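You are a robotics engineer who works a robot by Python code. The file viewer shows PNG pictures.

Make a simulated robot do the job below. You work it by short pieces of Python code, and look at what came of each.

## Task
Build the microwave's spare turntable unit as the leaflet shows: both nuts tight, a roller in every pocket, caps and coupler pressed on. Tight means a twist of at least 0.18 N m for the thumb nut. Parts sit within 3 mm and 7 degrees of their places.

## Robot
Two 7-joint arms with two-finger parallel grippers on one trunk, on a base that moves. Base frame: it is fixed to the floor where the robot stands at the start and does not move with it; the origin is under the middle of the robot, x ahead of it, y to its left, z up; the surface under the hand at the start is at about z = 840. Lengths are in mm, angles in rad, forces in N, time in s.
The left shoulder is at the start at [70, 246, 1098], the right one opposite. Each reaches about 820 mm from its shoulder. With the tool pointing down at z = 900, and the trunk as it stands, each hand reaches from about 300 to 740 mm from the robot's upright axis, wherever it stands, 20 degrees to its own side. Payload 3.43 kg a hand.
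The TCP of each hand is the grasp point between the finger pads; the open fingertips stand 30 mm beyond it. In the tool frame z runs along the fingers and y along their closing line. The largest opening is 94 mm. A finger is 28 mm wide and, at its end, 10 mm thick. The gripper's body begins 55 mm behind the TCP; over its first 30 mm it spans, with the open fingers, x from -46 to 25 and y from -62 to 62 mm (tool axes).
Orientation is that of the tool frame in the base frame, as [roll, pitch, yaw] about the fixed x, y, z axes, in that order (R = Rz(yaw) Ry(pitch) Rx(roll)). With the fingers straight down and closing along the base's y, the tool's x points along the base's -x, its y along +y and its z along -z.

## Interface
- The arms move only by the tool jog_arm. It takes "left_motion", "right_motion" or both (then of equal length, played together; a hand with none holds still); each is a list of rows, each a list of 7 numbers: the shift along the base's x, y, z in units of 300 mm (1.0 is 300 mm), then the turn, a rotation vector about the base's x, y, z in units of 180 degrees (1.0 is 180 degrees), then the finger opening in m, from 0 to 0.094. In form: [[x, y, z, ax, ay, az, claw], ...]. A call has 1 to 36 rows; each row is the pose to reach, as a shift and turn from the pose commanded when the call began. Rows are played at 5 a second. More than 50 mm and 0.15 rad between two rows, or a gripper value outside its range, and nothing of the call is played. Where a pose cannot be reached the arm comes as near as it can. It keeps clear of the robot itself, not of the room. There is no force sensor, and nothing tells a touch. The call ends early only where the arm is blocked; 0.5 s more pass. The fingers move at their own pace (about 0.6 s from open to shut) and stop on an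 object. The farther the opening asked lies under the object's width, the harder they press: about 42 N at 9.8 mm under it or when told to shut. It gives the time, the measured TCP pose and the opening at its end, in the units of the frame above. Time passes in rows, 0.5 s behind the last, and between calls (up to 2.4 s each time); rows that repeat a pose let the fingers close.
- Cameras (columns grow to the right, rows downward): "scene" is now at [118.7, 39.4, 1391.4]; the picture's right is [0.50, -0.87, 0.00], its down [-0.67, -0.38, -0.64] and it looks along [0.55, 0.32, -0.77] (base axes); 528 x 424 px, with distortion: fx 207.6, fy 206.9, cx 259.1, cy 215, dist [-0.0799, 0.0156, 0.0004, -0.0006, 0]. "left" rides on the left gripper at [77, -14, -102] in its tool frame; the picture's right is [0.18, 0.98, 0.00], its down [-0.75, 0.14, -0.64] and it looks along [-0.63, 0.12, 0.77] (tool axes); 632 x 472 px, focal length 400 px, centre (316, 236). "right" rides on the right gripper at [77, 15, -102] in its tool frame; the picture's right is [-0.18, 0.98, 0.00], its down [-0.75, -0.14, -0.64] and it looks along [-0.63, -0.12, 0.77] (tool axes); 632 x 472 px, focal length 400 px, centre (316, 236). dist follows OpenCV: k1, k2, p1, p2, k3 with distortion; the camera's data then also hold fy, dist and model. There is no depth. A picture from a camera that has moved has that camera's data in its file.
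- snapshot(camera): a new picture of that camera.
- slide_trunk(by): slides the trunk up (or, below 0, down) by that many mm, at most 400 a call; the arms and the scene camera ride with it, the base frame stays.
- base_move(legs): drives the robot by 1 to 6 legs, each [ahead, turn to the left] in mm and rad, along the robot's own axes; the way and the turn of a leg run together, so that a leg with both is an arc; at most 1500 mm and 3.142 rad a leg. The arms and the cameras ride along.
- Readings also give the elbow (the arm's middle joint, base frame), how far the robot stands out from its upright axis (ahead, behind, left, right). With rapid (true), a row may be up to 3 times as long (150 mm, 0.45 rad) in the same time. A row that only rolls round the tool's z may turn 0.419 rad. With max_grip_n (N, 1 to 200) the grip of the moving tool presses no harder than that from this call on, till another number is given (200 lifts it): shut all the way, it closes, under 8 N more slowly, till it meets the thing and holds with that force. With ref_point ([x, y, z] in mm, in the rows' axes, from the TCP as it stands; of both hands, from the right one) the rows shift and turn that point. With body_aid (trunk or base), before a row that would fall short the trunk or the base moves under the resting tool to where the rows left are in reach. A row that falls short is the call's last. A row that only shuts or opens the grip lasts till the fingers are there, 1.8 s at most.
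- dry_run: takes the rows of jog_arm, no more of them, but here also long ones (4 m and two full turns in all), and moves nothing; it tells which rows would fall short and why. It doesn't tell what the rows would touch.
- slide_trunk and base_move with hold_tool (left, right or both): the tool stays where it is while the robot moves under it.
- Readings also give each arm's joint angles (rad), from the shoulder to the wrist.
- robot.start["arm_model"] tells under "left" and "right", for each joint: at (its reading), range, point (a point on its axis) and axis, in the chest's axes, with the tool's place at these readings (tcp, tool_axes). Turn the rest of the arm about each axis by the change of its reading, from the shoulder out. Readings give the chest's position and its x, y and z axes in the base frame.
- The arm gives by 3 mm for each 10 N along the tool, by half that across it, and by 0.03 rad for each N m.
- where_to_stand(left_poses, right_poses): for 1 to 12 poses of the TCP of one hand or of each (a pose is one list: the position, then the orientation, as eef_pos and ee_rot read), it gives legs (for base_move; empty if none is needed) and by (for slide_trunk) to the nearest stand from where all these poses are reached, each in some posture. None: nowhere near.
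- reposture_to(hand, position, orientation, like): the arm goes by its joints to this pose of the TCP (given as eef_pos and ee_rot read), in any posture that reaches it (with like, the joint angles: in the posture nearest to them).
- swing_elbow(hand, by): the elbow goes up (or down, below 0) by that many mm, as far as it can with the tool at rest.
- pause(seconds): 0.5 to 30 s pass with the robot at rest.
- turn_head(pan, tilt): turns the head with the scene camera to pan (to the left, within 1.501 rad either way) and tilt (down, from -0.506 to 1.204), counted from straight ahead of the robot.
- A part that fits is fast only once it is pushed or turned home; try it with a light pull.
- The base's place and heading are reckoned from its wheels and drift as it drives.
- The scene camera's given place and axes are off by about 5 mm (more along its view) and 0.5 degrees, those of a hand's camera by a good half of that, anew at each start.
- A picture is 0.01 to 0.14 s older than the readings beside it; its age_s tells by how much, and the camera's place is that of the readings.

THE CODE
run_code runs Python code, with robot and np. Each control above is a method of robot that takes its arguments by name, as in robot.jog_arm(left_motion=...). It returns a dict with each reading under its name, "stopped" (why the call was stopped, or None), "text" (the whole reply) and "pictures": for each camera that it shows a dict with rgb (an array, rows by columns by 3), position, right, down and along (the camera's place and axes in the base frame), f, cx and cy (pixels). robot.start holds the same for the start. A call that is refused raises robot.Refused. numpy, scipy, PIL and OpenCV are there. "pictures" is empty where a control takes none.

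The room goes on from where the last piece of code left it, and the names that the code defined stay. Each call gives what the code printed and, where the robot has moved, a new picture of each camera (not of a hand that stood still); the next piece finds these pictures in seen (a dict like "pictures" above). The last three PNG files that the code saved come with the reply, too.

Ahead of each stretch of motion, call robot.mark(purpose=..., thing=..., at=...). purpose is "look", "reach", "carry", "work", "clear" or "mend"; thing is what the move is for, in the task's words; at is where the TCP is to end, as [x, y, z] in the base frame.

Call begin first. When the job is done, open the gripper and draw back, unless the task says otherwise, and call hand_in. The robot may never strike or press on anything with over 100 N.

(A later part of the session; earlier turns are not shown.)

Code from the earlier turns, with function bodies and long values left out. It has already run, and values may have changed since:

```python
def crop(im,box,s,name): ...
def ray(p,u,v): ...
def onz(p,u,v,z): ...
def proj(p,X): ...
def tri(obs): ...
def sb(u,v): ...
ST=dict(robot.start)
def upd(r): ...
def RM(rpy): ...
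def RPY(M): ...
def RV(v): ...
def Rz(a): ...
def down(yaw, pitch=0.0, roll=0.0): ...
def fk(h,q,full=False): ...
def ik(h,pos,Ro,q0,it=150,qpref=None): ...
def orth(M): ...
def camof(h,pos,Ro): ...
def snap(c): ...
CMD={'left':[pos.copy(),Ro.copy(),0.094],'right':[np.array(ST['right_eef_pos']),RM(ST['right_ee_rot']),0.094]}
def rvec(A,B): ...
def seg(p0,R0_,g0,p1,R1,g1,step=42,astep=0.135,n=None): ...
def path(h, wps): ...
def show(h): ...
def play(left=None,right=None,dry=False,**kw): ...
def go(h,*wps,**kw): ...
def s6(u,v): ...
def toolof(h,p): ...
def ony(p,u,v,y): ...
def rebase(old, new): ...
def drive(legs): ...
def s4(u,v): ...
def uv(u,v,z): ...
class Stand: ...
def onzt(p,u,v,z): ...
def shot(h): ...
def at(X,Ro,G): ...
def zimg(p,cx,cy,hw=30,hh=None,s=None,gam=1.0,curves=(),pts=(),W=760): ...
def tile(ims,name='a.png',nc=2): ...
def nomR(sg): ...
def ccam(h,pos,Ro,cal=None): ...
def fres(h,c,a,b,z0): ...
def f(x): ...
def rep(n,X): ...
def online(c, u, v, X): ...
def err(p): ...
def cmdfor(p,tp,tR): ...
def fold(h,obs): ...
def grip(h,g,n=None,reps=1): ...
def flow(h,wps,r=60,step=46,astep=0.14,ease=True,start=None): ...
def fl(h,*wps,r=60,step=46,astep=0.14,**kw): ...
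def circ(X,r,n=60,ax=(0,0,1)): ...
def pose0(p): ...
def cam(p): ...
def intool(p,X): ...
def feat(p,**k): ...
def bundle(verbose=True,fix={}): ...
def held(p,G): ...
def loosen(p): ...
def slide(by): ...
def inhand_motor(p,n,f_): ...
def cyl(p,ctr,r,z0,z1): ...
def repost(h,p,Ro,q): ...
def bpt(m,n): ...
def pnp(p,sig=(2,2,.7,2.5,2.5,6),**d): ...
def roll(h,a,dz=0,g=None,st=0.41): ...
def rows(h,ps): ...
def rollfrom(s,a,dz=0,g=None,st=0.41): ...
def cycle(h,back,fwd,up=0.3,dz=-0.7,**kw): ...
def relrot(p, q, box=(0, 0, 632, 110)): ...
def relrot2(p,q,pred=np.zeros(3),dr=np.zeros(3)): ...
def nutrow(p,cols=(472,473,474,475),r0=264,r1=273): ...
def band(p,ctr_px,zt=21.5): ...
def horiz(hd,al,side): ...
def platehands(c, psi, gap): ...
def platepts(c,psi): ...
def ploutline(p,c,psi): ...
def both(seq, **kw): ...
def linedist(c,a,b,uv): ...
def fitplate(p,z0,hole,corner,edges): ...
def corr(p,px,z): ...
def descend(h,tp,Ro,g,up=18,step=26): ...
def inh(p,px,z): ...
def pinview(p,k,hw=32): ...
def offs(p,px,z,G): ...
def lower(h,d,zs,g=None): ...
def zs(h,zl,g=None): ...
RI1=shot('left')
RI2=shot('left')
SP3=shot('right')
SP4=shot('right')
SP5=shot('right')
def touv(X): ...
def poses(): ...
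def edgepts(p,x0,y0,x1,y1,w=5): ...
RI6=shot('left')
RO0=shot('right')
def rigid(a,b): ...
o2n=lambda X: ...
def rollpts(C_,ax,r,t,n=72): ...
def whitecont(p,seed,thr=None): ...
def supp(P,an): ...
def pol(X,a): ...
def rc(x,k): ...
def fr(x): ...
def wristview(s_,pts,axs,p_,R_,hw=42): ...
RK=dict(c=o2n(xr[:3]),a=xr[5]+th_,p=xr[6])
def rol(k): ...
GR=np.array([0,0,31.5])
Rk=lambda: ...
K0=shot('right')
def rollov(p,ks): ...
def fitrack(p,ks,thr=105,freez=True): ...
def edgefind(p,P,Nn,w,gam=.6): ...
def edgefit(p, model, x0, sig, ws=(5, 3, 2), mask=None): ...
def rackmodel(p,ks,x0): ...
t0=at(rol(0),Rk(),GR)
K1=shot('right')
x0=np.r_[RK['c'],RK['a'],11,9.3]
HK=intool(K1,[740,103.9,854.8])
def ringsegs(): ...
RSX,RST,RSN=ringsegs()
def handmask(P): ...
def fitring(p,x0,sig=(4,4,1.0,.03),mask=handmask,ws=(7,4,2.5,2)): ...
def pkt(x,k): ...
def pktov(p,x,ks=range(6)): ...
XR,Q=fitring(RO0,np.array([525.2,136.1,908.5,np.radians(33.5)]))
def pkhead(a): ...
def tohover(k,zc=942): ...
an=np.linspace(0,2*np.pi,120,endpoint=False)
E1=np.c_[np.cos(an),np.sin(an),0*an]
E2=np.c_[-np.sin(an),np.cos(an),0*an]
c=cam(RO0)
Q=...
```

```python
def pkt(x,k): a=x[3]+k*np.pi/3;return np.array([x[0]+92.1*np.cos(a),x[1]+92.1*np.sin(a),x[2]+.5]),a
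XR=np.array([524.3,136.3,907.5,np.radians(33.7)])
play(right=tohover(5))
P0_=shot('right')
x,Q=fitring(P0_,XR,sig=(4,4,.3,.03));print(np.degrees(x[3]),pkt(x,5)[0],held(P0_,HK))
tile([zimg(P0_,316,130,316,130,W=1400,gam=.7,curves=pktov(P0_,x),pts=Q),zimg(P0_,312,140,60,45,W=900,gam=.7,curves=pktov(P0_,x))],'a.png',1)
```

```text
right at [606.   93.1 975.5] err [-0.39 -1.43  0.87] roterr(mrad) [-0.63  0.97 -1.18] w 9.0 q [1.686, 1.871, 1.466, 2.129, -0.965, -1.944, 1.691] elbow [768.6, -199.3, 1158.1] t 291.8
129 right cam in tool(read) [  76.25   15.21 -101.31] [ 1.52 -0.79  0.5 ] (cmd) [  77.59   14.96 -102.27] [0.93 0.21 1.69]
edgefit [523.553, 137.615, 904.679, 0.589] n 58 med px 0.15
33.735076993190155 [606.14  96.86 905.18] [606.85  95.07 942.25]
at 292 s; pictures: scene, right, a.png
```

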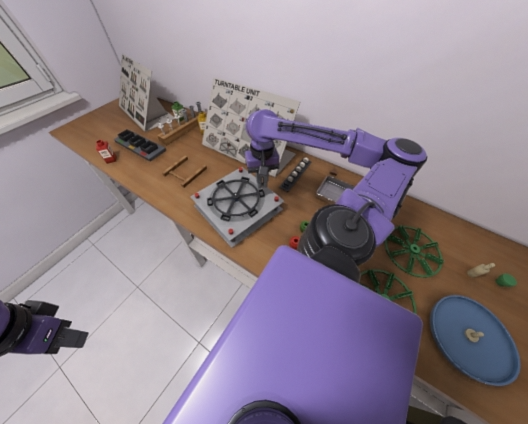

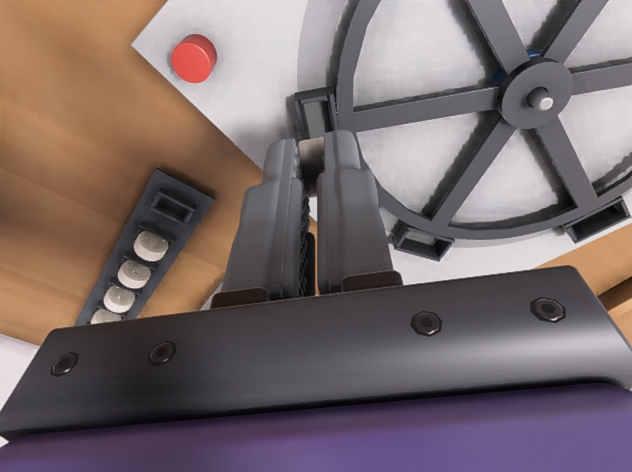

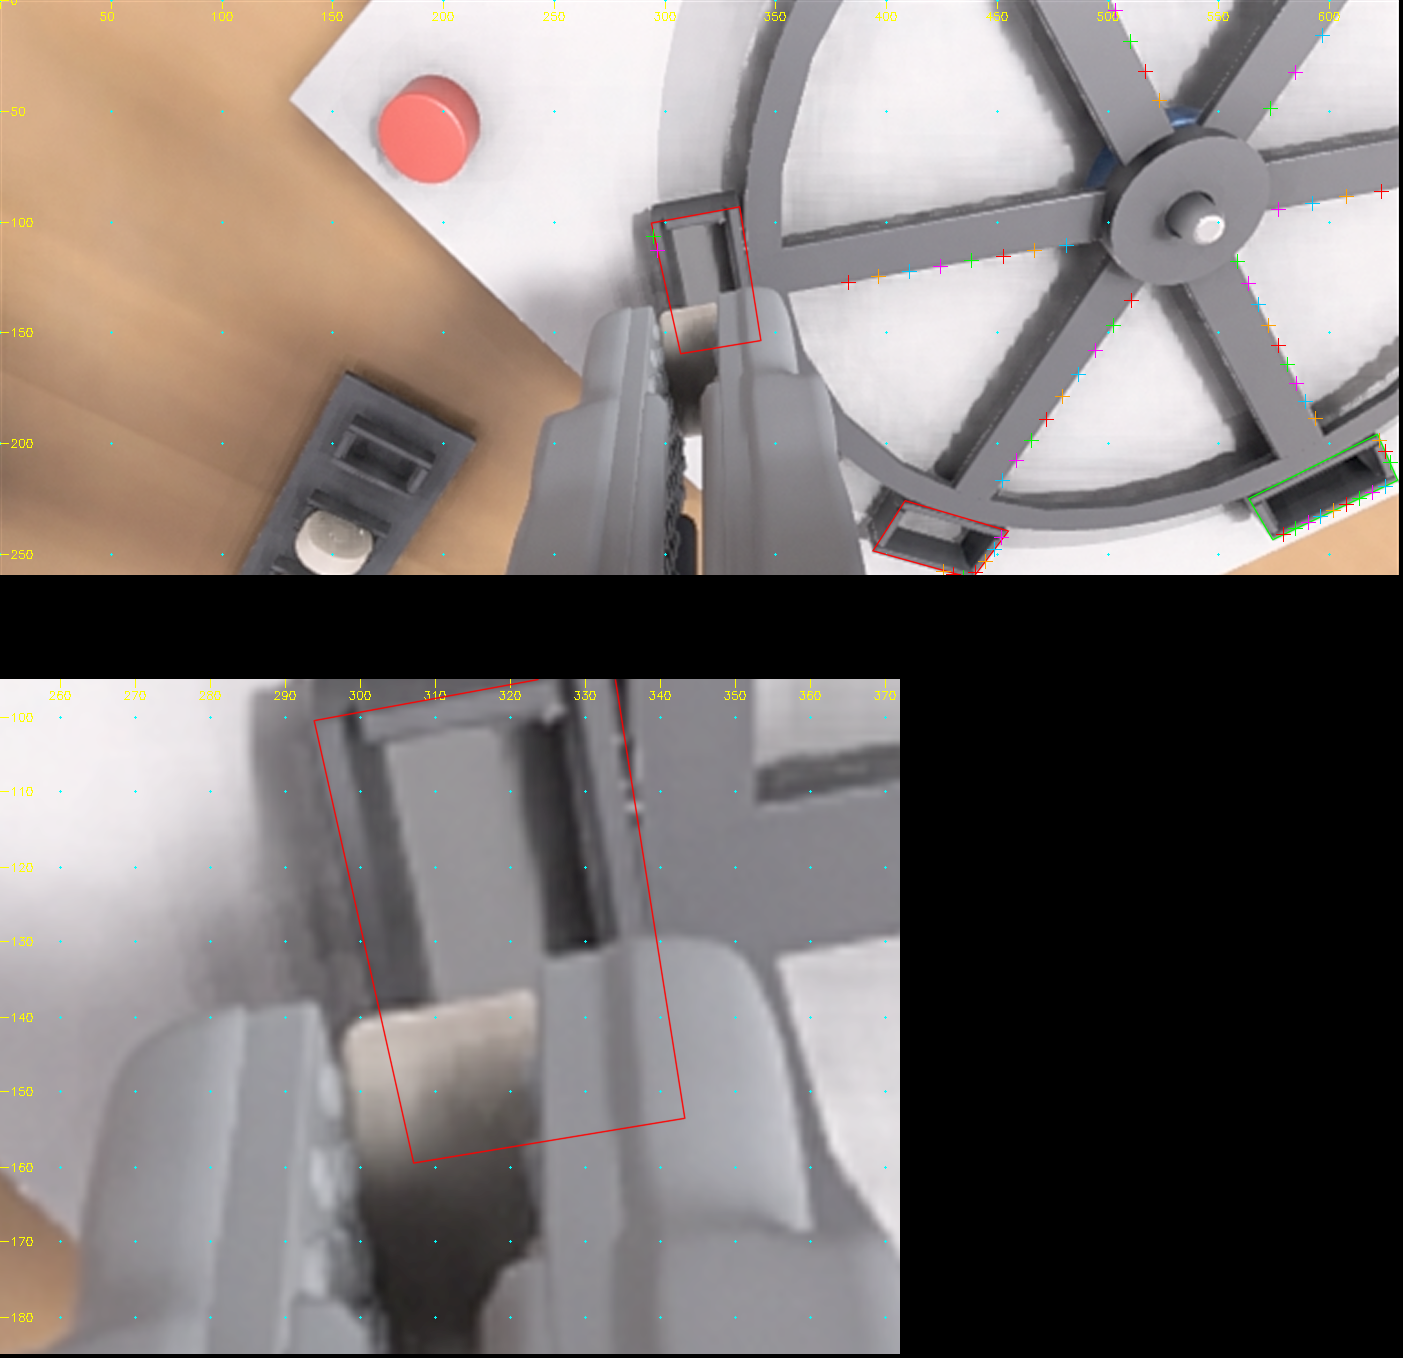

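```python
m=lambda x:(x[:3]+E1*98.7,E2)
for p in(P0_,RO0):
    x_,Q=edgefit(p,m,np.array([524,137.,895]),[5,5,8],ws=(6,3,2),mask=handmask)
print('shaft',tri([(cam(P0_),545.7,103.3),(cam(RO0),492.2,70.3)]))
print('FRcap',[onz(cam(P0_),193,61.5,z) for z in(907.4,910)],o2n([632.2,41.7,910]))
print('corner',[onz(cam(P0_),131,44,z) for z in(894.4,897)])
x0=np.r_[RK['c'],RK['a'],11,9.2]
x_,Q=edgefit(P0_,rackmodel(P0_,range(1,4),x0),x0,[5,5,5,.05,.1,.2],ws=(5,3,2))
tile([zimg(P0_,540,100,22,W=500,gam=.7,pts=[(545.7,103.3)]),zimg(P0_,193,58,30,W=500,gam=.7,pts=[(193,61.5)])],'a.png',2)
```

```text
edgefit [524.307, 135.098, 896.205] n 31 med px 0.21
edgefit [524.989, 135.393, 895.301] n 38 med px 0.08
shaft (array([523.8 , 136.02, 920.94]), [0.25, 0.25])
FRcap [array([629.58,  42.23, 907.4 ]), array([628.51,  42.08, 910.  ])] [632.53  40.64 910.  ]
corner [array([650.68,  22.34, 894.4 ]), array([649.38,  22.49, 897.  ])]
edgefit [740.209, 104.15, 854.56, 0.308, 11.099, 9.112] n 90 med px 0.11
at 292 s; pictures: a.png
```

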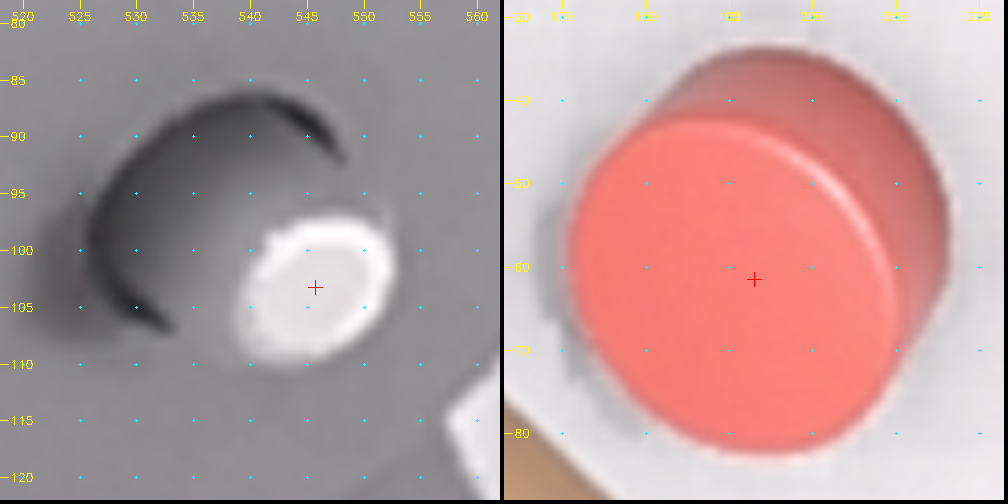

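```python
XR=np.array([523.7,137.0,905.2,np.radians(33.7)])
def insert(p,x,k,zc=907.3):
    C_,a=pkt(x,k);Hh=held(p,HK);d=np.r_[C_[:2]-Hh[:2],0];dz=Hh[2]-zc;print('offset',d,'down',dz)
    p0_,Rp,g=CMD['right'];robot.mark(purpose='carry',thing='roller',at=(p0_+d-[0,0,dz]).tolist())
    return [(p0_+d*kk-[0,0,z_],Rp,0) for kk,z_ in[(.8,dz*.27),(1,dz*.55),(1,dz-9.5),(1,dz-5),(1,dz-1.5),(1,dz)]]
play(right=insert(P0_,x,5))
P1_=shot('right')
tile([zimg(P0_,312,160,60,W=700,gam=.7),zimg(P1_,312,160,60,W=700,gam=.7)],'a.png',2)
```

```text
offset [-0.71  1.79  0.  ] down 34.949211533211155
right at [604.5  94.4 941.2] err [-1.18 -1.92  1.52] roterr(mrad) [ 0.25  2.77 -1.18] w 9.0 q [1.672, 1.861, 1.375, 2.112, -1.079, -1.812, 1.625] elbow [769.2, -196.8, 1156.8] t 293.2
130 right cam in tool(read) [  74.11   14.25 -101.59] [-0.42 -2.83  0.24] (cmd) [  76.24   14.28 -103.22] [-3.01 -1.84  1.43]
at 293 s; pictures: scene, right, a.png
```

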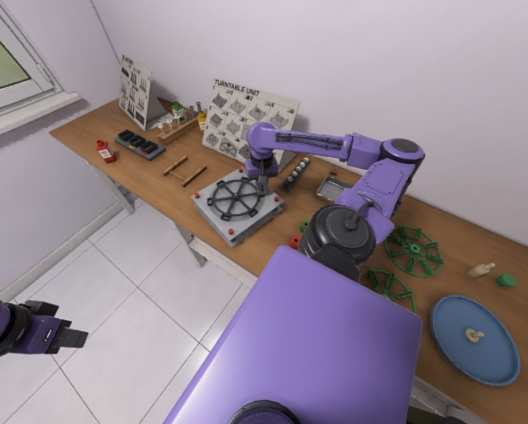

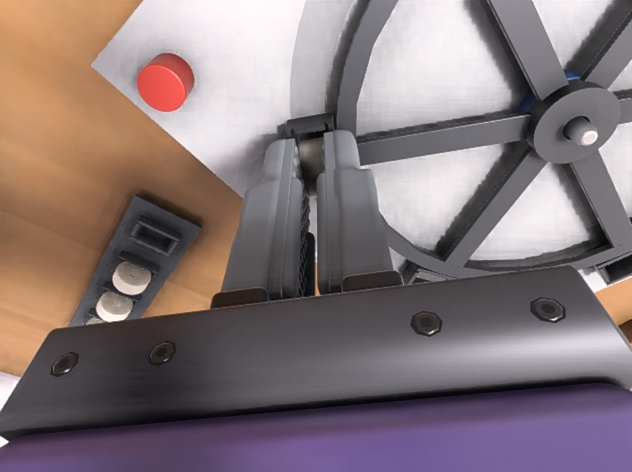

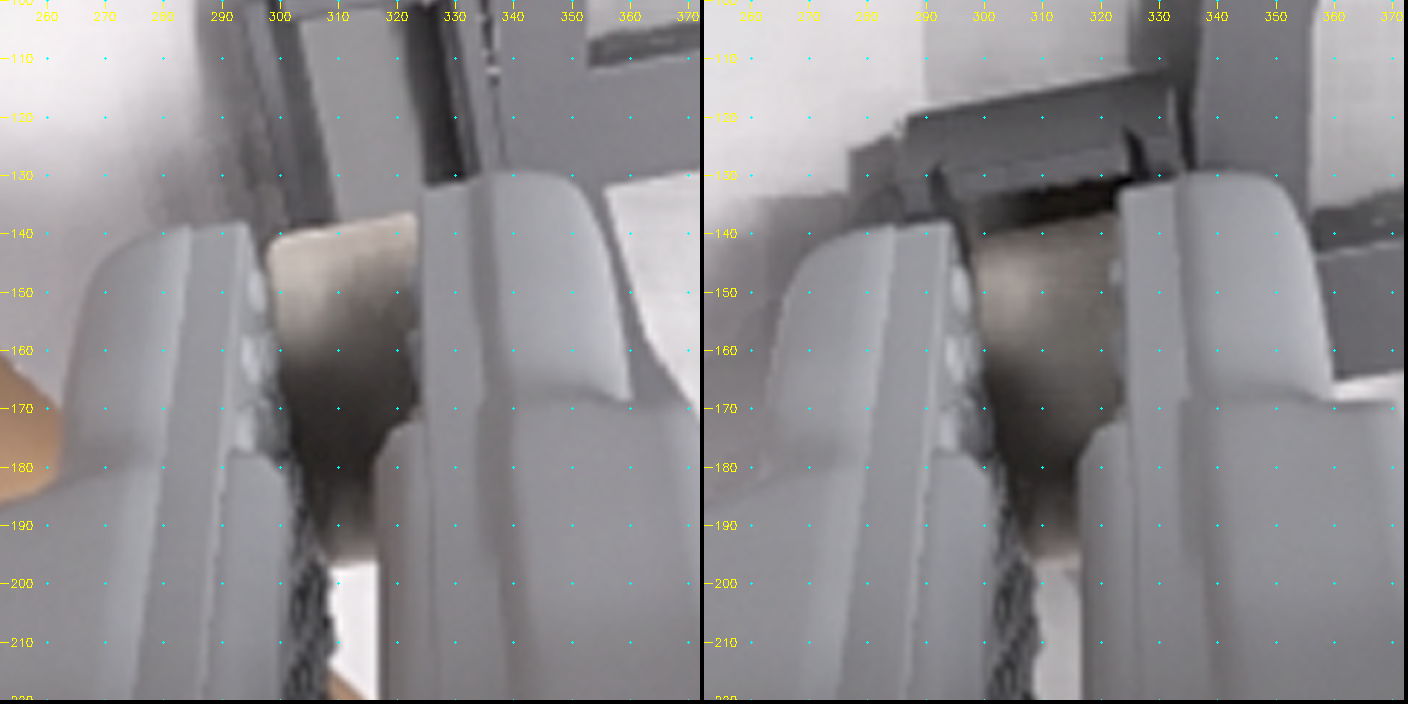

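```python
robot.mark(purpose='clear',thing='first roller',at=(CMD['right'][0]+[0,0,25]).tolist())
grip('right',.022)
P2_=shot('right')
x,Q=fitring(P2_,XR,sig=(4,4,.3,.03));print(np.degrees(x[3]),pkt(x,5)[0],held(P2_,HK))
C_,a=pkt(x,5)
tile([zimg(P2_,312,160,60,W=700,gam=.7,curves=[proj(cam(P2_),kk) for kk in rollpts([C_[0],C_[1],906.3],[np.cos(a),np.sin(a),0],11,9.2)])],'a.png',2)
```

```text
right at [606.9  93.6 940.5] err [ 1.22 -2.72  0.82] roterr(mrad) [ 0.25  2.77 -1.18] w 22.0 q [1.67, 1.862, 1.375, 2.115, -1.08, -1.81, 1.627] elbow [769.2, -196.8, 1156.8] t 293.8
131 right cam in tool(read) [  74.64   18.01 -103.28] [ 1.55 -0.34  0.29] (cmd) [  76.41   15.54 -104.22] [-1.04  0.66  1.48]
edgefit [523.7, 137.418, 905.203, 0.588] n 30 med px 0.09
33.68508632750748 [606.26  96.59 905.7 ] [606.39  96.89 907.67]
at 294 s; pictures: scene, right, a.png
```

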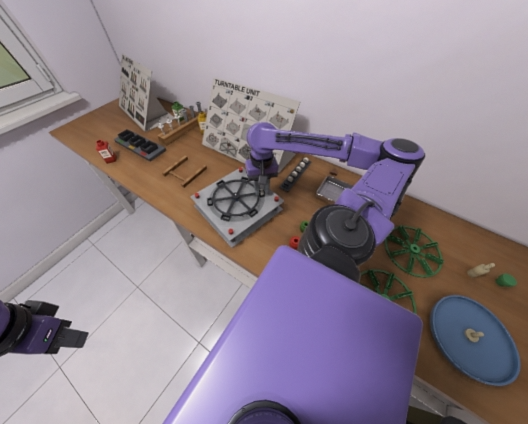

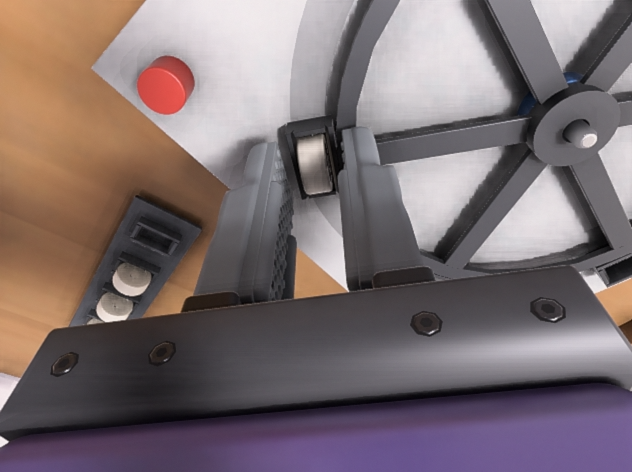

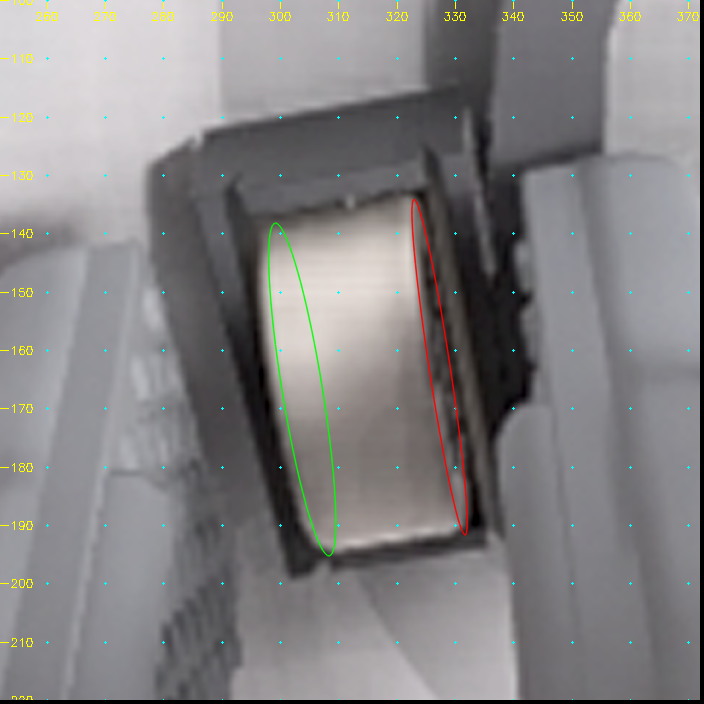

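```python
XR=np.array([523.7,137.2,905.2,np.radians(33.7)])
def fetch(k):
    t=at(rol(k),Rk(),GR);p0_=CMD['right'][0]
    robot.mark(purpose='reach',thing='roller',at=t.tolist())
    ps=flow('right',[dict(p=p0_+[0,0,44],g=.022,r=24),dict(p=t+[0,0,92],R=Rk(),r=52),dict(p=t)],step=44)
    n=max(i for i,s_ in enumerate(ps) if s_[0][2]>t[2]+24)
    ps=ps[:n+1]+[(t+[0,0,z_],Rk(),.022) for z_ in(20,7,0,0)]+[(t,Rk(),0)]
    return ps
def inhand(p,k):
    # roller in the hand: height from the rack, place along the finger from its two outline edges
    c=cam(p);t,Rt=pose0(p);H0=intool(p,rol(k)*[1,1,0]+[0,0,854.7]);H0[1]=0
    o=Rt.T@(c['position']-t)
    def m(x):
        Cc=np.array([x[0],0,H0[2]]);v=o-Cc;ph=np.arctan2(v[2],v[0]);dl=np.arccos(11.05/np.hypot(v[2],v[0]));X=[]
        for a,ys in((ph+dl,np.linspace(-3,3,7)),(ph-dl,np.linspace(-2.5,0,4))):
            X+=[Cc+[11.05*np.cos(a),y,11.05*np.sin(a)] for y in ys]
        return t+np.array(X)@Rt.T,np.tile(Rt[:,1],(11,1))
    x,Q=edgefit(p,m,np.array([H0[0]]),[3.],ws=(5,3));print('in hand',H0,'->',x);return np.array([x[0],0,H0[2]]),Q
ps=fetch(1);print([(p_[0].round()) for p_ in ps])
play(right=ps,max_grip_n=20)
K2=shot('right');HK,Q=inhand(K2,1)
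tile([zimg(K2,280,165,90,60,W=900,gam=.7,curves=rollov(K2,[1,2]),pts=Q)],'a.png')
```

```text
[array([606.,  96., 962.]), array([630.,  98., 983.]), array([660., 101., 982.]), array([690., 103., 981.]), array([721., 106., 980.]), array([751., 108., 974.]), array([775., 110., 943.]), array([776., 110., 906.]), array([776., 110., 893.]), array([776., 110., 886.]), array([776., 110., 886.]), array([776., 110., 886.])]
right at [776.  108.  887.6] err [ 0.27 -2.26  1.45] roterr(mrad) [ 1.08 -3.39 -2.7 ] w 8.9 q [2.0, 2.094, 1.087, 1.728, -1.272, -1.621, 0.204] elbow [766.5, -254.7, 1107.6] t 297.7
132 right cam in tool(read) [  75.17   14.55 -101.42] [-1.09 -0.55 -0.36] (cmd) [  77.13   15.54 -103.14] [ 2.83 -0.54  1.78]
edgefit [-0.09] n 9 med px 0.19
in hand [-0.33  0.   32.42] -> [-0.09]
at 298 s; pictures: scene, right, a.png
```

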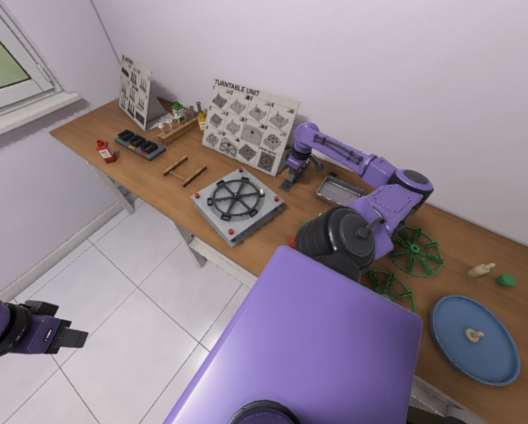

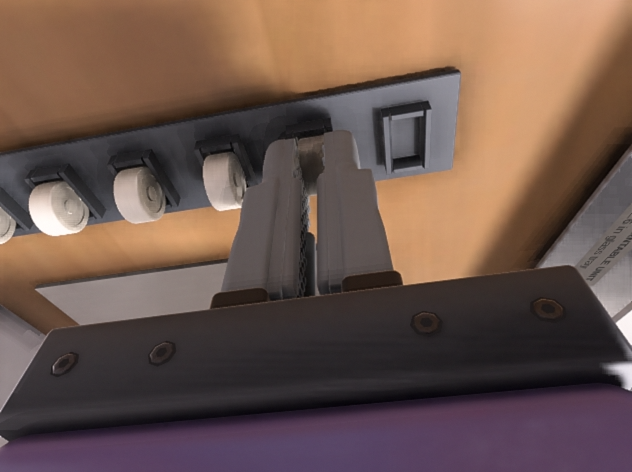

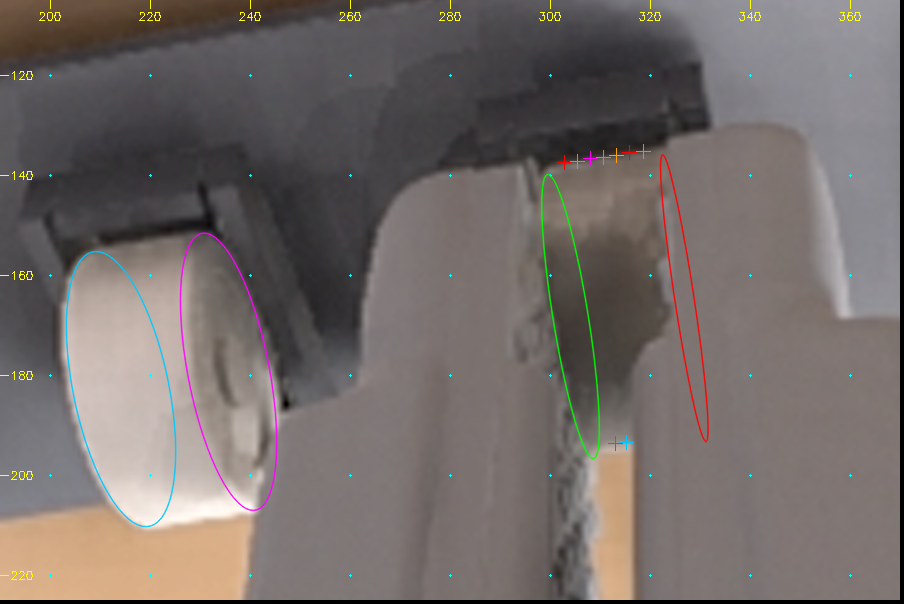

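```python
def hoverpic(k):
    p=shot('right');x,Q=fitring(p,XR,sig=(3,3,.2,.03));print('yaw',np.degrees(x[3]),'pocket',pkt(x,k)[0],'roller',held(p,HK))
    tile([zimg(p,316,130,316,130,W=1000,gam=.7,curves=pktov(p,x),pts=Q),zimg(p,312,135,60,50,W=500,gam=.7,curves=pktov(p,x))],'a.png',2);return p,x
play(right=tohover(0))
Ph,xh=hoverpic(0)
```

```text
right at [599.5 184.9 974.3] err [-0.87 -3.33 -0.12] roterr(mrad) [ 1.15 -3.55 -5.38] w 8.9 q [1.84, 1.567, 1.293, 1.765, -0.963, -1.899, 0.562] elbow [745.4, -117.6, 1169.4] t 299.9
133 right cam in tool(read) [  75.36   13.19 -102.97] [-1.95  0.96  0.85] (cmd) [  77.47   16.54 -102.88] [1.64 1.97 6.23]
edgefit [521.2, 137.573, 902.072, 0.593] n 58 med px 0.25
yaw 33.95535688275543 pocket [597.59 189.02 902.57] roller [600.17 187.48 942.15]
at 300 s; pictures: scene, right
```

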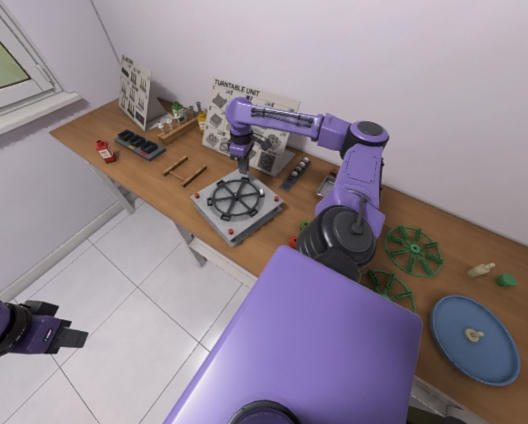

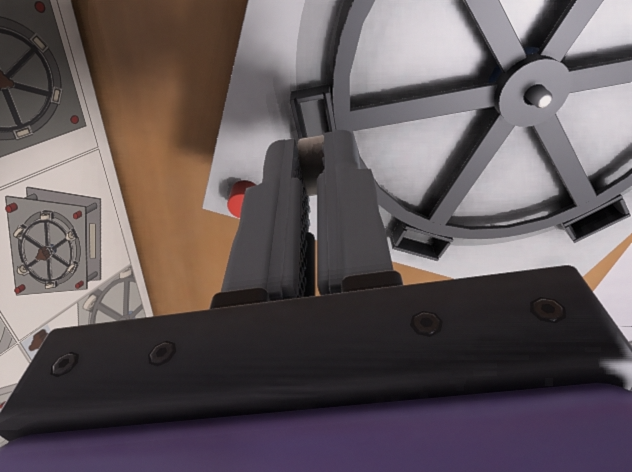

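```python
def fitring(p,x0,sig=(4,4,.001,.03),mask=handmask,ws=(7,4,2.5,2)):
    c=cam(p);X=x0[:3]+RSX@Rz(x0[3]).T;Nw=RSN@Rz(x0[3]).T;ok=((X-c['position'])*Nw).sum(1)>3
    m=lambda x:(np.r_[x[:2],x0[2]]+RSX[ok]@Rz(x[2]).T,RST[ok]@Rz(x[2]).T)
    x,Q=edgefit(p,m,x0[[0,1,3]],[sig[0],sig[1],sig[3]],ws=ws,mask=mask);return np.r_[x[:2],x0[2],x[2]],Q
xh2,Q=fitring(Ph,XR);print(pkt(xh2,0)[0],pkt(xh,0)[0],held(Ph,HK))
tile([zimg(Ph,312,125,45,40,W=480,gam=.7,curves=pktov(Ph,xh2,[0])+pktov(Ph,xh,[0])),zimg(P0_,312,125,45,40,W=480,gam=.7),zimg(Ph,470,130,160,130,W=520,gam=.7,curves=pktov(Ph,xh2),pts=Q)],'c.png',3)
```

```text
edgefit [523.274, 137.229, 0.591] n 54 med px 0.16
[599.74 188.57 905.7 ] [597.59 189.02 902.57] [600.17 187.48 942.15]
at 300 s; pictures: c.png
```

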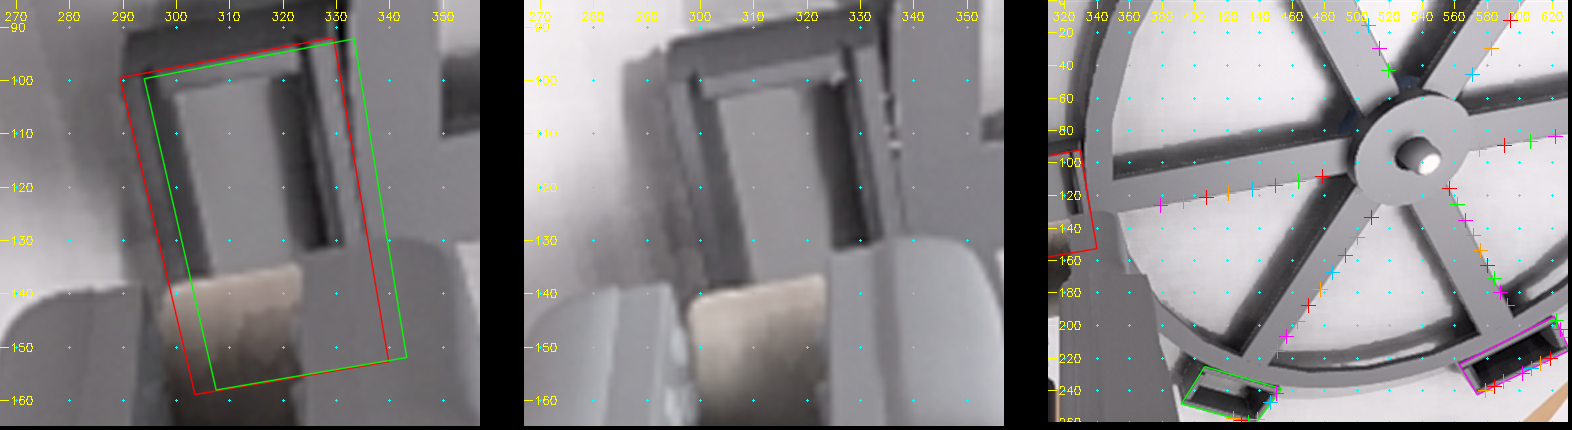

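```python
NPIC=[0]
def nm_(): NPIC[0]+=1;return 'p%d.png'%NPIC[0]
def put(p,x,k):
    ps=insert(p,x,k);play(right=ps)
    e=ST['right_eef_pos'][2]-CMD['right'][0][2]
    if e>3.5: print('NOT DOWN',e);pp=shot('right');tile([zimg(pp,312,160,60,W=600,gam=.7)],nm_());return False
    robot.mark(purpose='clear',thing='roller',at=(CMD['right'][0]+[0,0,25]).tolist());grip('right',.022)
    pp=shot('right');x2,Q=fitring(pp,x);C_,a=pkt(x2,k)
    tile([zimg(pp,312,160,60,W=600,gam=.7,curves=[proj(cam(pp),kk) for kk in rollpts([C_[0],C_[1],906.3],[np.cos(a),np.sin(a),0],11,9.2)])],nm_());return True
def hoverpic(k):
    p=shot('right');x,Q=fitring(p,XR);print('yaw',np.degrees(x[3]),'pocket',pkt(x,k)[0],'roller',held(p,HK))
    tile([zimg(p,316,130,316,130,W=1000,gam=.7,curves=pktov(p,x),pts=Q),zimg(p,312,135,60,50,W=500,gam=.7,curves=pktov(p,x))],nm_(),2);return p,x
put(Ph,xh2,0)
```

```text
offset [-0.43  1.09  0.  ] down 34.84843522600295
right at [600.2 188.3 940.6] err [ 0.26 -1.01  1.03] roterr(mrad) [ 1.15 -3.55 -5.38] w 8.9 q [1.799, 1.555, 1.237, 1.749, -1.042, -1.766, 0.497] elbow [745.2, -111.8, 1166.6] t 301.4
right at [599.5 187.9 940.9] err [-0.44 -1.41  1.33] roterr(mrad) [ 1.15 -3.55 -5.38] w 21.9 q [1.798, 1.557, 1.237, 1.752, -1.042, -1.766, 0.499] elbow [745.2, -111.8, 1166.6] t 302.0
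134 right cam in tool(read) [  76.67   13.94 -101.77] [-1.25 -1.65 -0.89] (cmd) [  77.42   15.86 -103.13] [ 2.35 -0.64  4.49]
edgefit [523.368, 137.359, 0.595] n 30 med px 0.07
at 302 s; pictures: scene, right, p1.png
```

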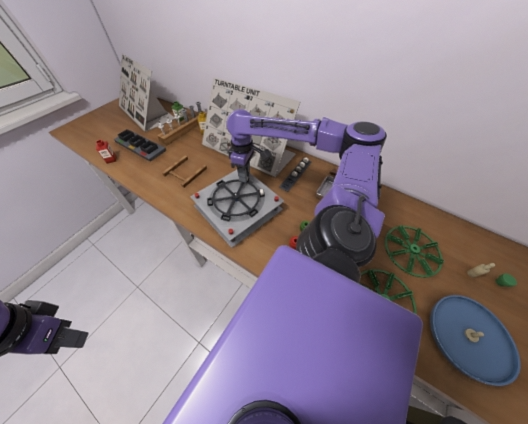

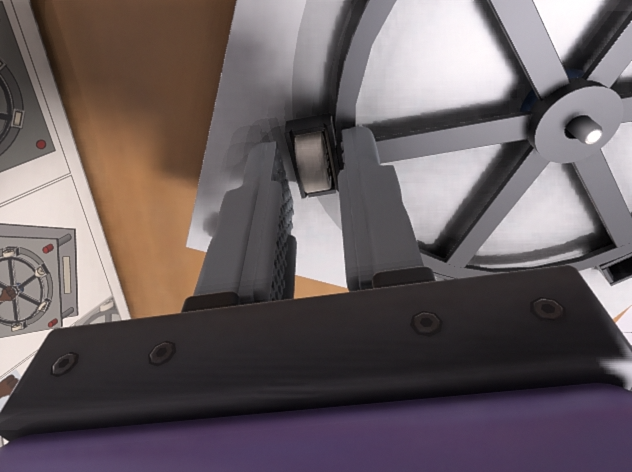

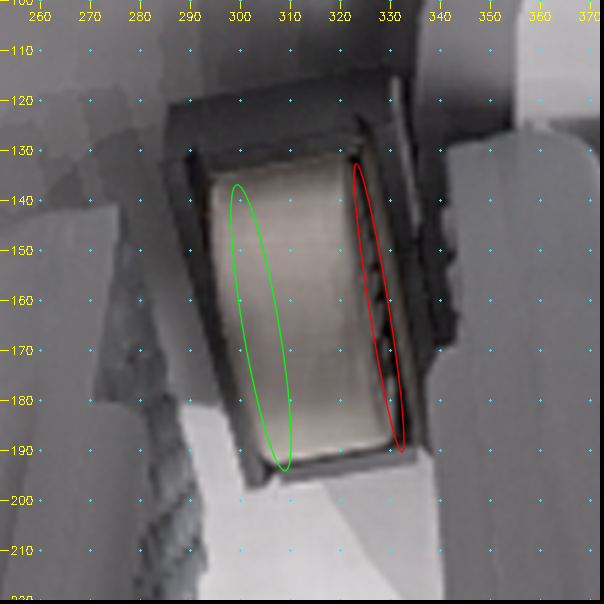

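```python
def via(k): return rol(max(k-2.6,0))*[1,1,0]+[3,-10,982]
def fetch(k):
    t=at(rol(k),Rk(),GR);p0_=CMD['right'][0]
    robot.mark(purpose='reach',thing='roller',at=t.tolist())
    ps=flow('right',[dict(p=p0_+[0,0,44],g=.022,r=24),dict(p=via(k),R=Rk(),r=70),dict(p=t+[0,0,88],r=50),dict(p=t)],step=44)
    n=max(i for i,s_ in enumerate(ps) if s_[0][2]>t[2]+24)
    return ps[:n+1]+[(t+[0,0,z_],Rk(),.022) for z_ in(20,7,0,0)]+[(t,Rk(),0)]
def tohover(k,kr,zc=942):
    C_,a=pkt(XR,k);Rp=down(pkhead(a));tp=at([C_[0],C_[1],zc],Rp,HK);p0_=CMD['right'][0]
    robot.mark(purpose='carry',thing='roller',at=(tp+[0,0,907.3-zc]).tolist())
    return flow('right',[dict(p=p0_+[0,0,22],r=8),dict(p=p0_+[-4,-2,98],r=55),dict(p=via(kr)+[0,0,6],r=70),dict(p=tp,R=Rp)])
XR[3]=np.radians(33.9);XR[:2]=[523.5,137.3]
def nextroller(kr,k):
    global HK
    play(right=fetch(kr),max_grip_n=20)
    p=shot('right');w=ST['right_width']
    HK,Q=inhand(p,kr)
    tile([zimg(p,280,165,90,60,W=600,gam=.7,curves=rollov(p,[kr]),pts=Q)],nm_())
    if not(8<w<10.5) or abs(HK[0])>3: print('GRIP?',w);return None,None
    play(right=tohover(k,kr));return hoverpic(k)
Ph,xh=nextroller(2,1)
```

```text
right at [810.3 119.8 887.7] err [ 0.28 -1.41  1.55] roterr(mrad) [ 4.29 -0.28  1.6 ] w 9.0 q [2.014, 2.042, 1.086, 1.574, -1.234, -1.604, 0.086] elbow [764.6, -236.9, 1110.0] t 305.8
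135 right cam in tool(read) [  76.39   13.58 -102.25] [-0.61  0.19 -0.85] (cmd) [  78.     13.73 -103.67] [ 0.71 -3.81 -2.67]
edgefit [-0.781] n 9 med px 0.08
in hand [-0.19  0.   32.56] -> [-0.78]
right at [518.  228.8 975.8] err [-0.01 -0.44  1.24] roterr(mrad) [ 1.59  0.1  -5.07] w 9.0 q [1.888, 1.29, 1.196, 1.639, -0.923, -1.806, -0.401] elbow [700.6, -54.6, 1187.6] t 309.0
136 right cam in tool(read) [  77.78   13.76 -102.92] [ 1.49 -0.74 -2.81] (cmd) [  77.66   14.76 -104.14] [ 3.09 -0.73  2.26]
edgefit [523.211, 137.514, 0.596] n 56 med px 0.19
yaw 34.138929359651236 pocket [516.56 229.37 905.7 ] roller [517.29 229.36 942.72]
at 309 s; pictures: scene, right, p2.png
```

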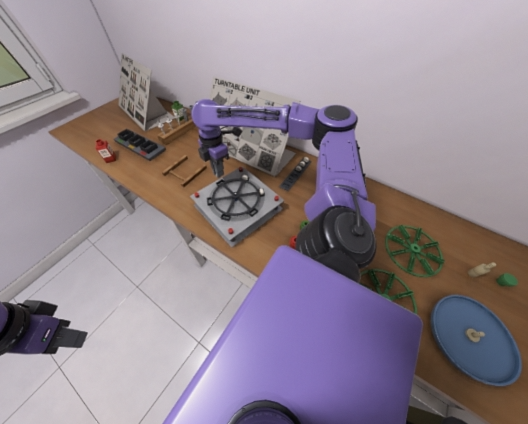

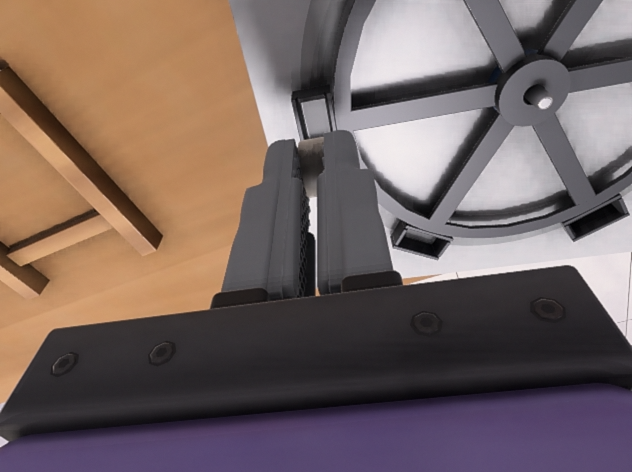

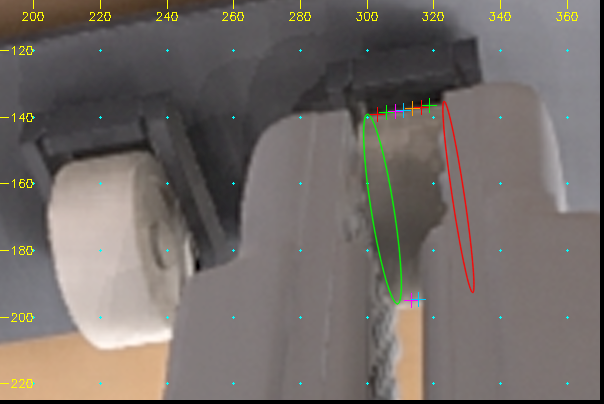

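```python
put(Ph,xh,1)
```

```text
offset [-0.73  0.02  0.  ] down 35.41591729234335
right at [517.  228.2 941.4] err [-0.29 -1.06  2.25] roterr(mrad) [ 3.58  0.24 -5.07] w 9.0 q [1.833, 1.279, 1.162, 1.632, -0.995, -1.688, -0.452] elbow [699.5, -51.4, 1181.6] t 310.6
right at [515.9 227.7 939.8] err [-1.39 -1.56  0.65] roterr(mrad) [ 3.58  0.24 -5.07] w 21.9 q [1.833, 1.281, 1.162, 1.635, -0.995, -1.688, -0.45] elbow [698.2, -47.6, 1179.1] t 311.1
137 right cam in tool(read) [  76.99   13.41 -102.15] [ 0.25  0.14 -3.19] (cmd) [  75.43   15.62 -102.75] [3.84 0.15 1.88]
edgefit [523.418, 137.185, 0.593] n 29 med px 0.12
at 311 s; pictures: scene, right, p4.png
```

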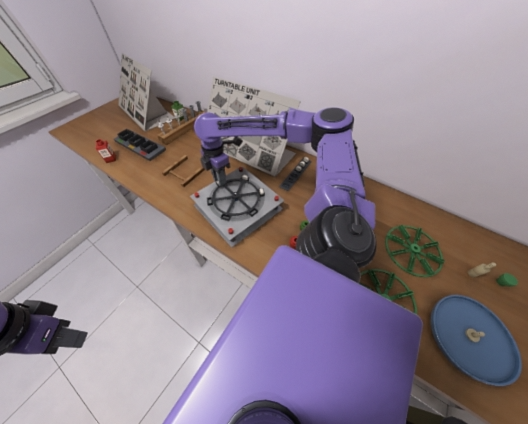

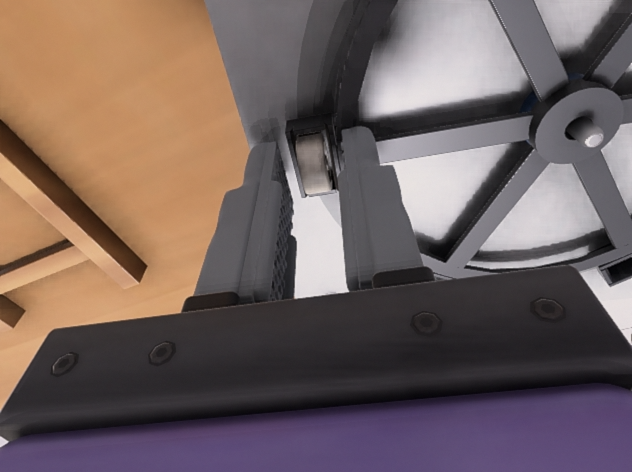

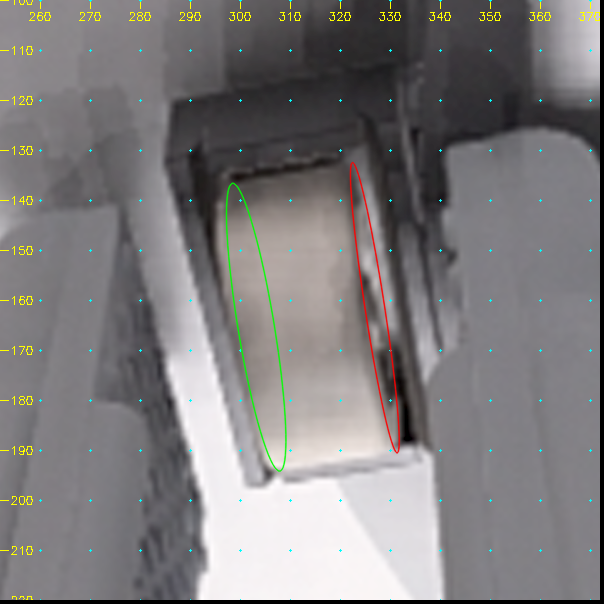

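```python
XR[3]=np.radians(34.0);XR[:2]=[523.4,137.3]
Ph,xh=nextroller(3,2)
tile([zimg(Ph,312,135,60,50,W=600,gam=.7,curves=pktov(Ph,xh,[2]))],nm_())
```

```text
right at [844.8 131.1 887.1] err [ 0.48 -1.05  0.95] roterr(mrad) [1.73 1.17 1.93] w 9.1 q [2.068, 1.979, 1.044, 1.405, -1.199, -1.602, -0.021] elbow [764.0, -218.8, 1112.9] t 315.7
138 right cam in tool(read) [  75.19   15.62 -101.14] [0.05 1.3  0.22] (cmd) [  76.41   15.25 -102.12] [-0.82 -0.7  -1.6 ]
edgefit [-0.043] n 9 med px 0.08
in hand [ 0.05  0.   32.07] -> [-0.04]
right at [439.4 175.6 974.3] err [-1.2  -2.04  0.23] roterr(mrad) [ 0.26  0.53 -1.42] w 9.1 q [1.785, 1.253, 1.316, 1.871, -0.953, -1.815, 1.972] elbow [693.0, -44.7, 1185.9] t 318.7
139 right cam in tool(read) [  75.86   14.25 -102.69] [-0.48  1.02  0.05] (cmd) [  78.2    14.49 -102.93] [-1.07  1.02  1.47]
edgefit [524.714, 137.287, 0.593] n 53 med px 0.19
yaw 33.99373476284303 pocket [441.94 177.67 905.7 ] roller [440.41 176.99 942.23]
at 319 s; pictures: scene, right, p5.png, p7.png
```

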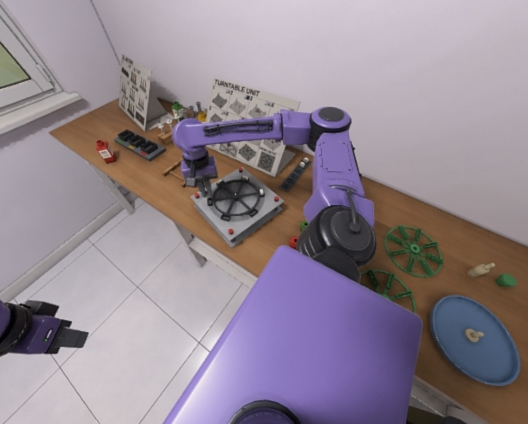

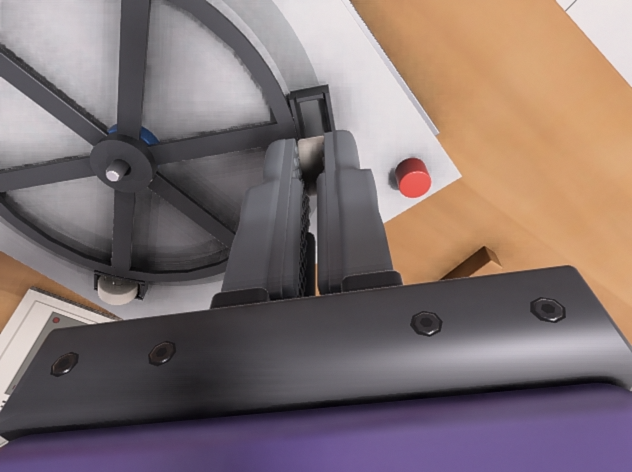

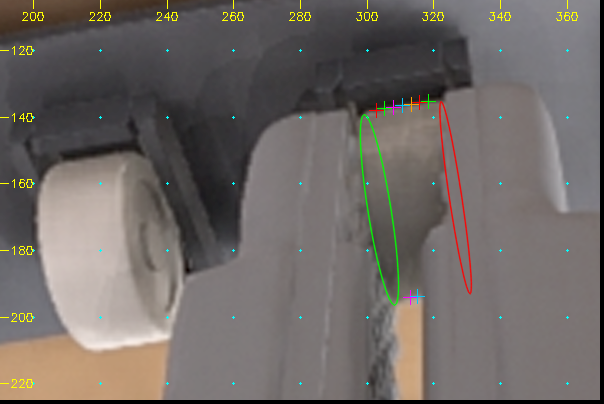

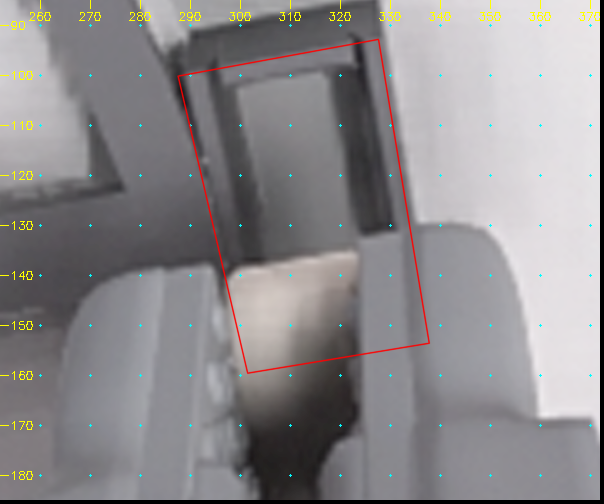

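```python
a_=pkt(xh,2)[1];xh[:2]+=.5*np.array([np.cos(a_),np.sin(a_)])
put(Ph,xh,2)
```

```text
offset [1.08 0.9  0.  ] down 34.932193198289156
right at [440.2 176.  940.8] err [-1.48 -2.53  1.66] roterr(mrad) [ 1.16  0.09 -1.42] w 9.1 q [1.733, 1.246, 1.281, 1.859, -1.04, -1.709, 1.92] elbow [691.3, -39.1, 1181.8] t 320.1
right at [441.9 177.3 940.5] err [ 0.22 -1.23  1.36] roterr(mrad) [ 1.16  0.09 -1.42] w 21.9 q [1.731, 1.246, 1.279, 1.859, -1.042, -1.705, 1.918] elbow [691.3, -41.3, 1179.2] t 320.7
140 right cam in tool(read) [  75.13   15.23 -102.17] [-2.63  1.41 -0.26] (cmd) [  76.22   14.54 -103.46] [-3.22  0.41  1.16]
edgefit [525.501, 136.784, 0.591] n 35 med px 0.17
at 321 s; pictures: scene, right, p8.png
```

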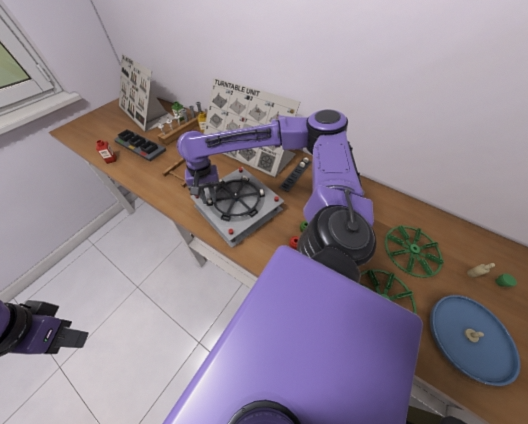

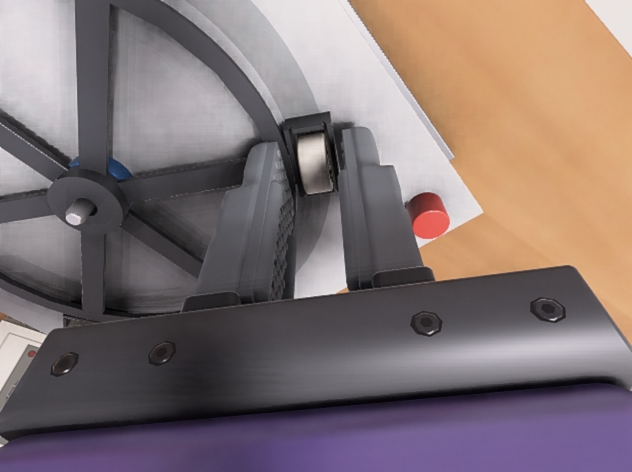

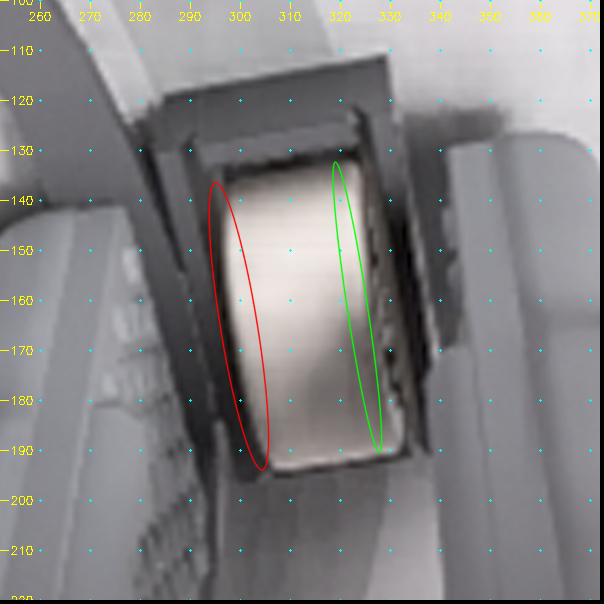

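```python
XR[3]=np.radians(33.95);XR[:2]=[524.0,137.4]
Ph,xh=nextroller(4,3)
tile([zimg(Ph,312,135,60,50,W=600,gam=.7,curves=pktov(Ph,xh,[3]))],nm_())
```

```text
right at [878.4 140.8 886.5] err [-0.21 -2.3   0.35] roterr(mrad) [ 2.38  2.41 -2.92] w 9.0 q [2.032, 1.878, 1.035, 1.21, -1.115, -1.562, -0.15] elbow [763.9, -195.2, 1124.0] t 325.4
141 right cam in tool(read) [  75.25   13.5  -102.95] [-1.43  1.67 -0.35] (cmd) [  77.57   14.52 -103.41] [-2.55 -1.33  2.77]
edgefit [-0.15] n 9 med px 0.07
in hand [-0.38  0.   32.24] -> [-0.15]
right at [448.4  84.7 975.7] err [ 0.72 -1.14  1.46] roterr(mrad) [ 5.6   0.63 -5.75] w 9.0 q [1.868, 1.477, 1.262, 2.243, -0.967, -1.868, 1.107] elbow [733.0, -95.1, 1177.5] t 328.7
142 right cam in tool(read) [  75.19   14.29 -102.61] [-2.54  1.55 -3.37] (cmd) [  76.97   15.03 -103.66] [ 0.07 -3.44  2.38]
edgefit [523.787, 138.024, 0.592] n 45 med px 0.16
yaw 33.917447344214445 pocket [447.36  86.63 905.7 ] roller [447.74  85.96 942.7 ]
at 329 s; pictures: scene, right, p9.png, p11.png
```

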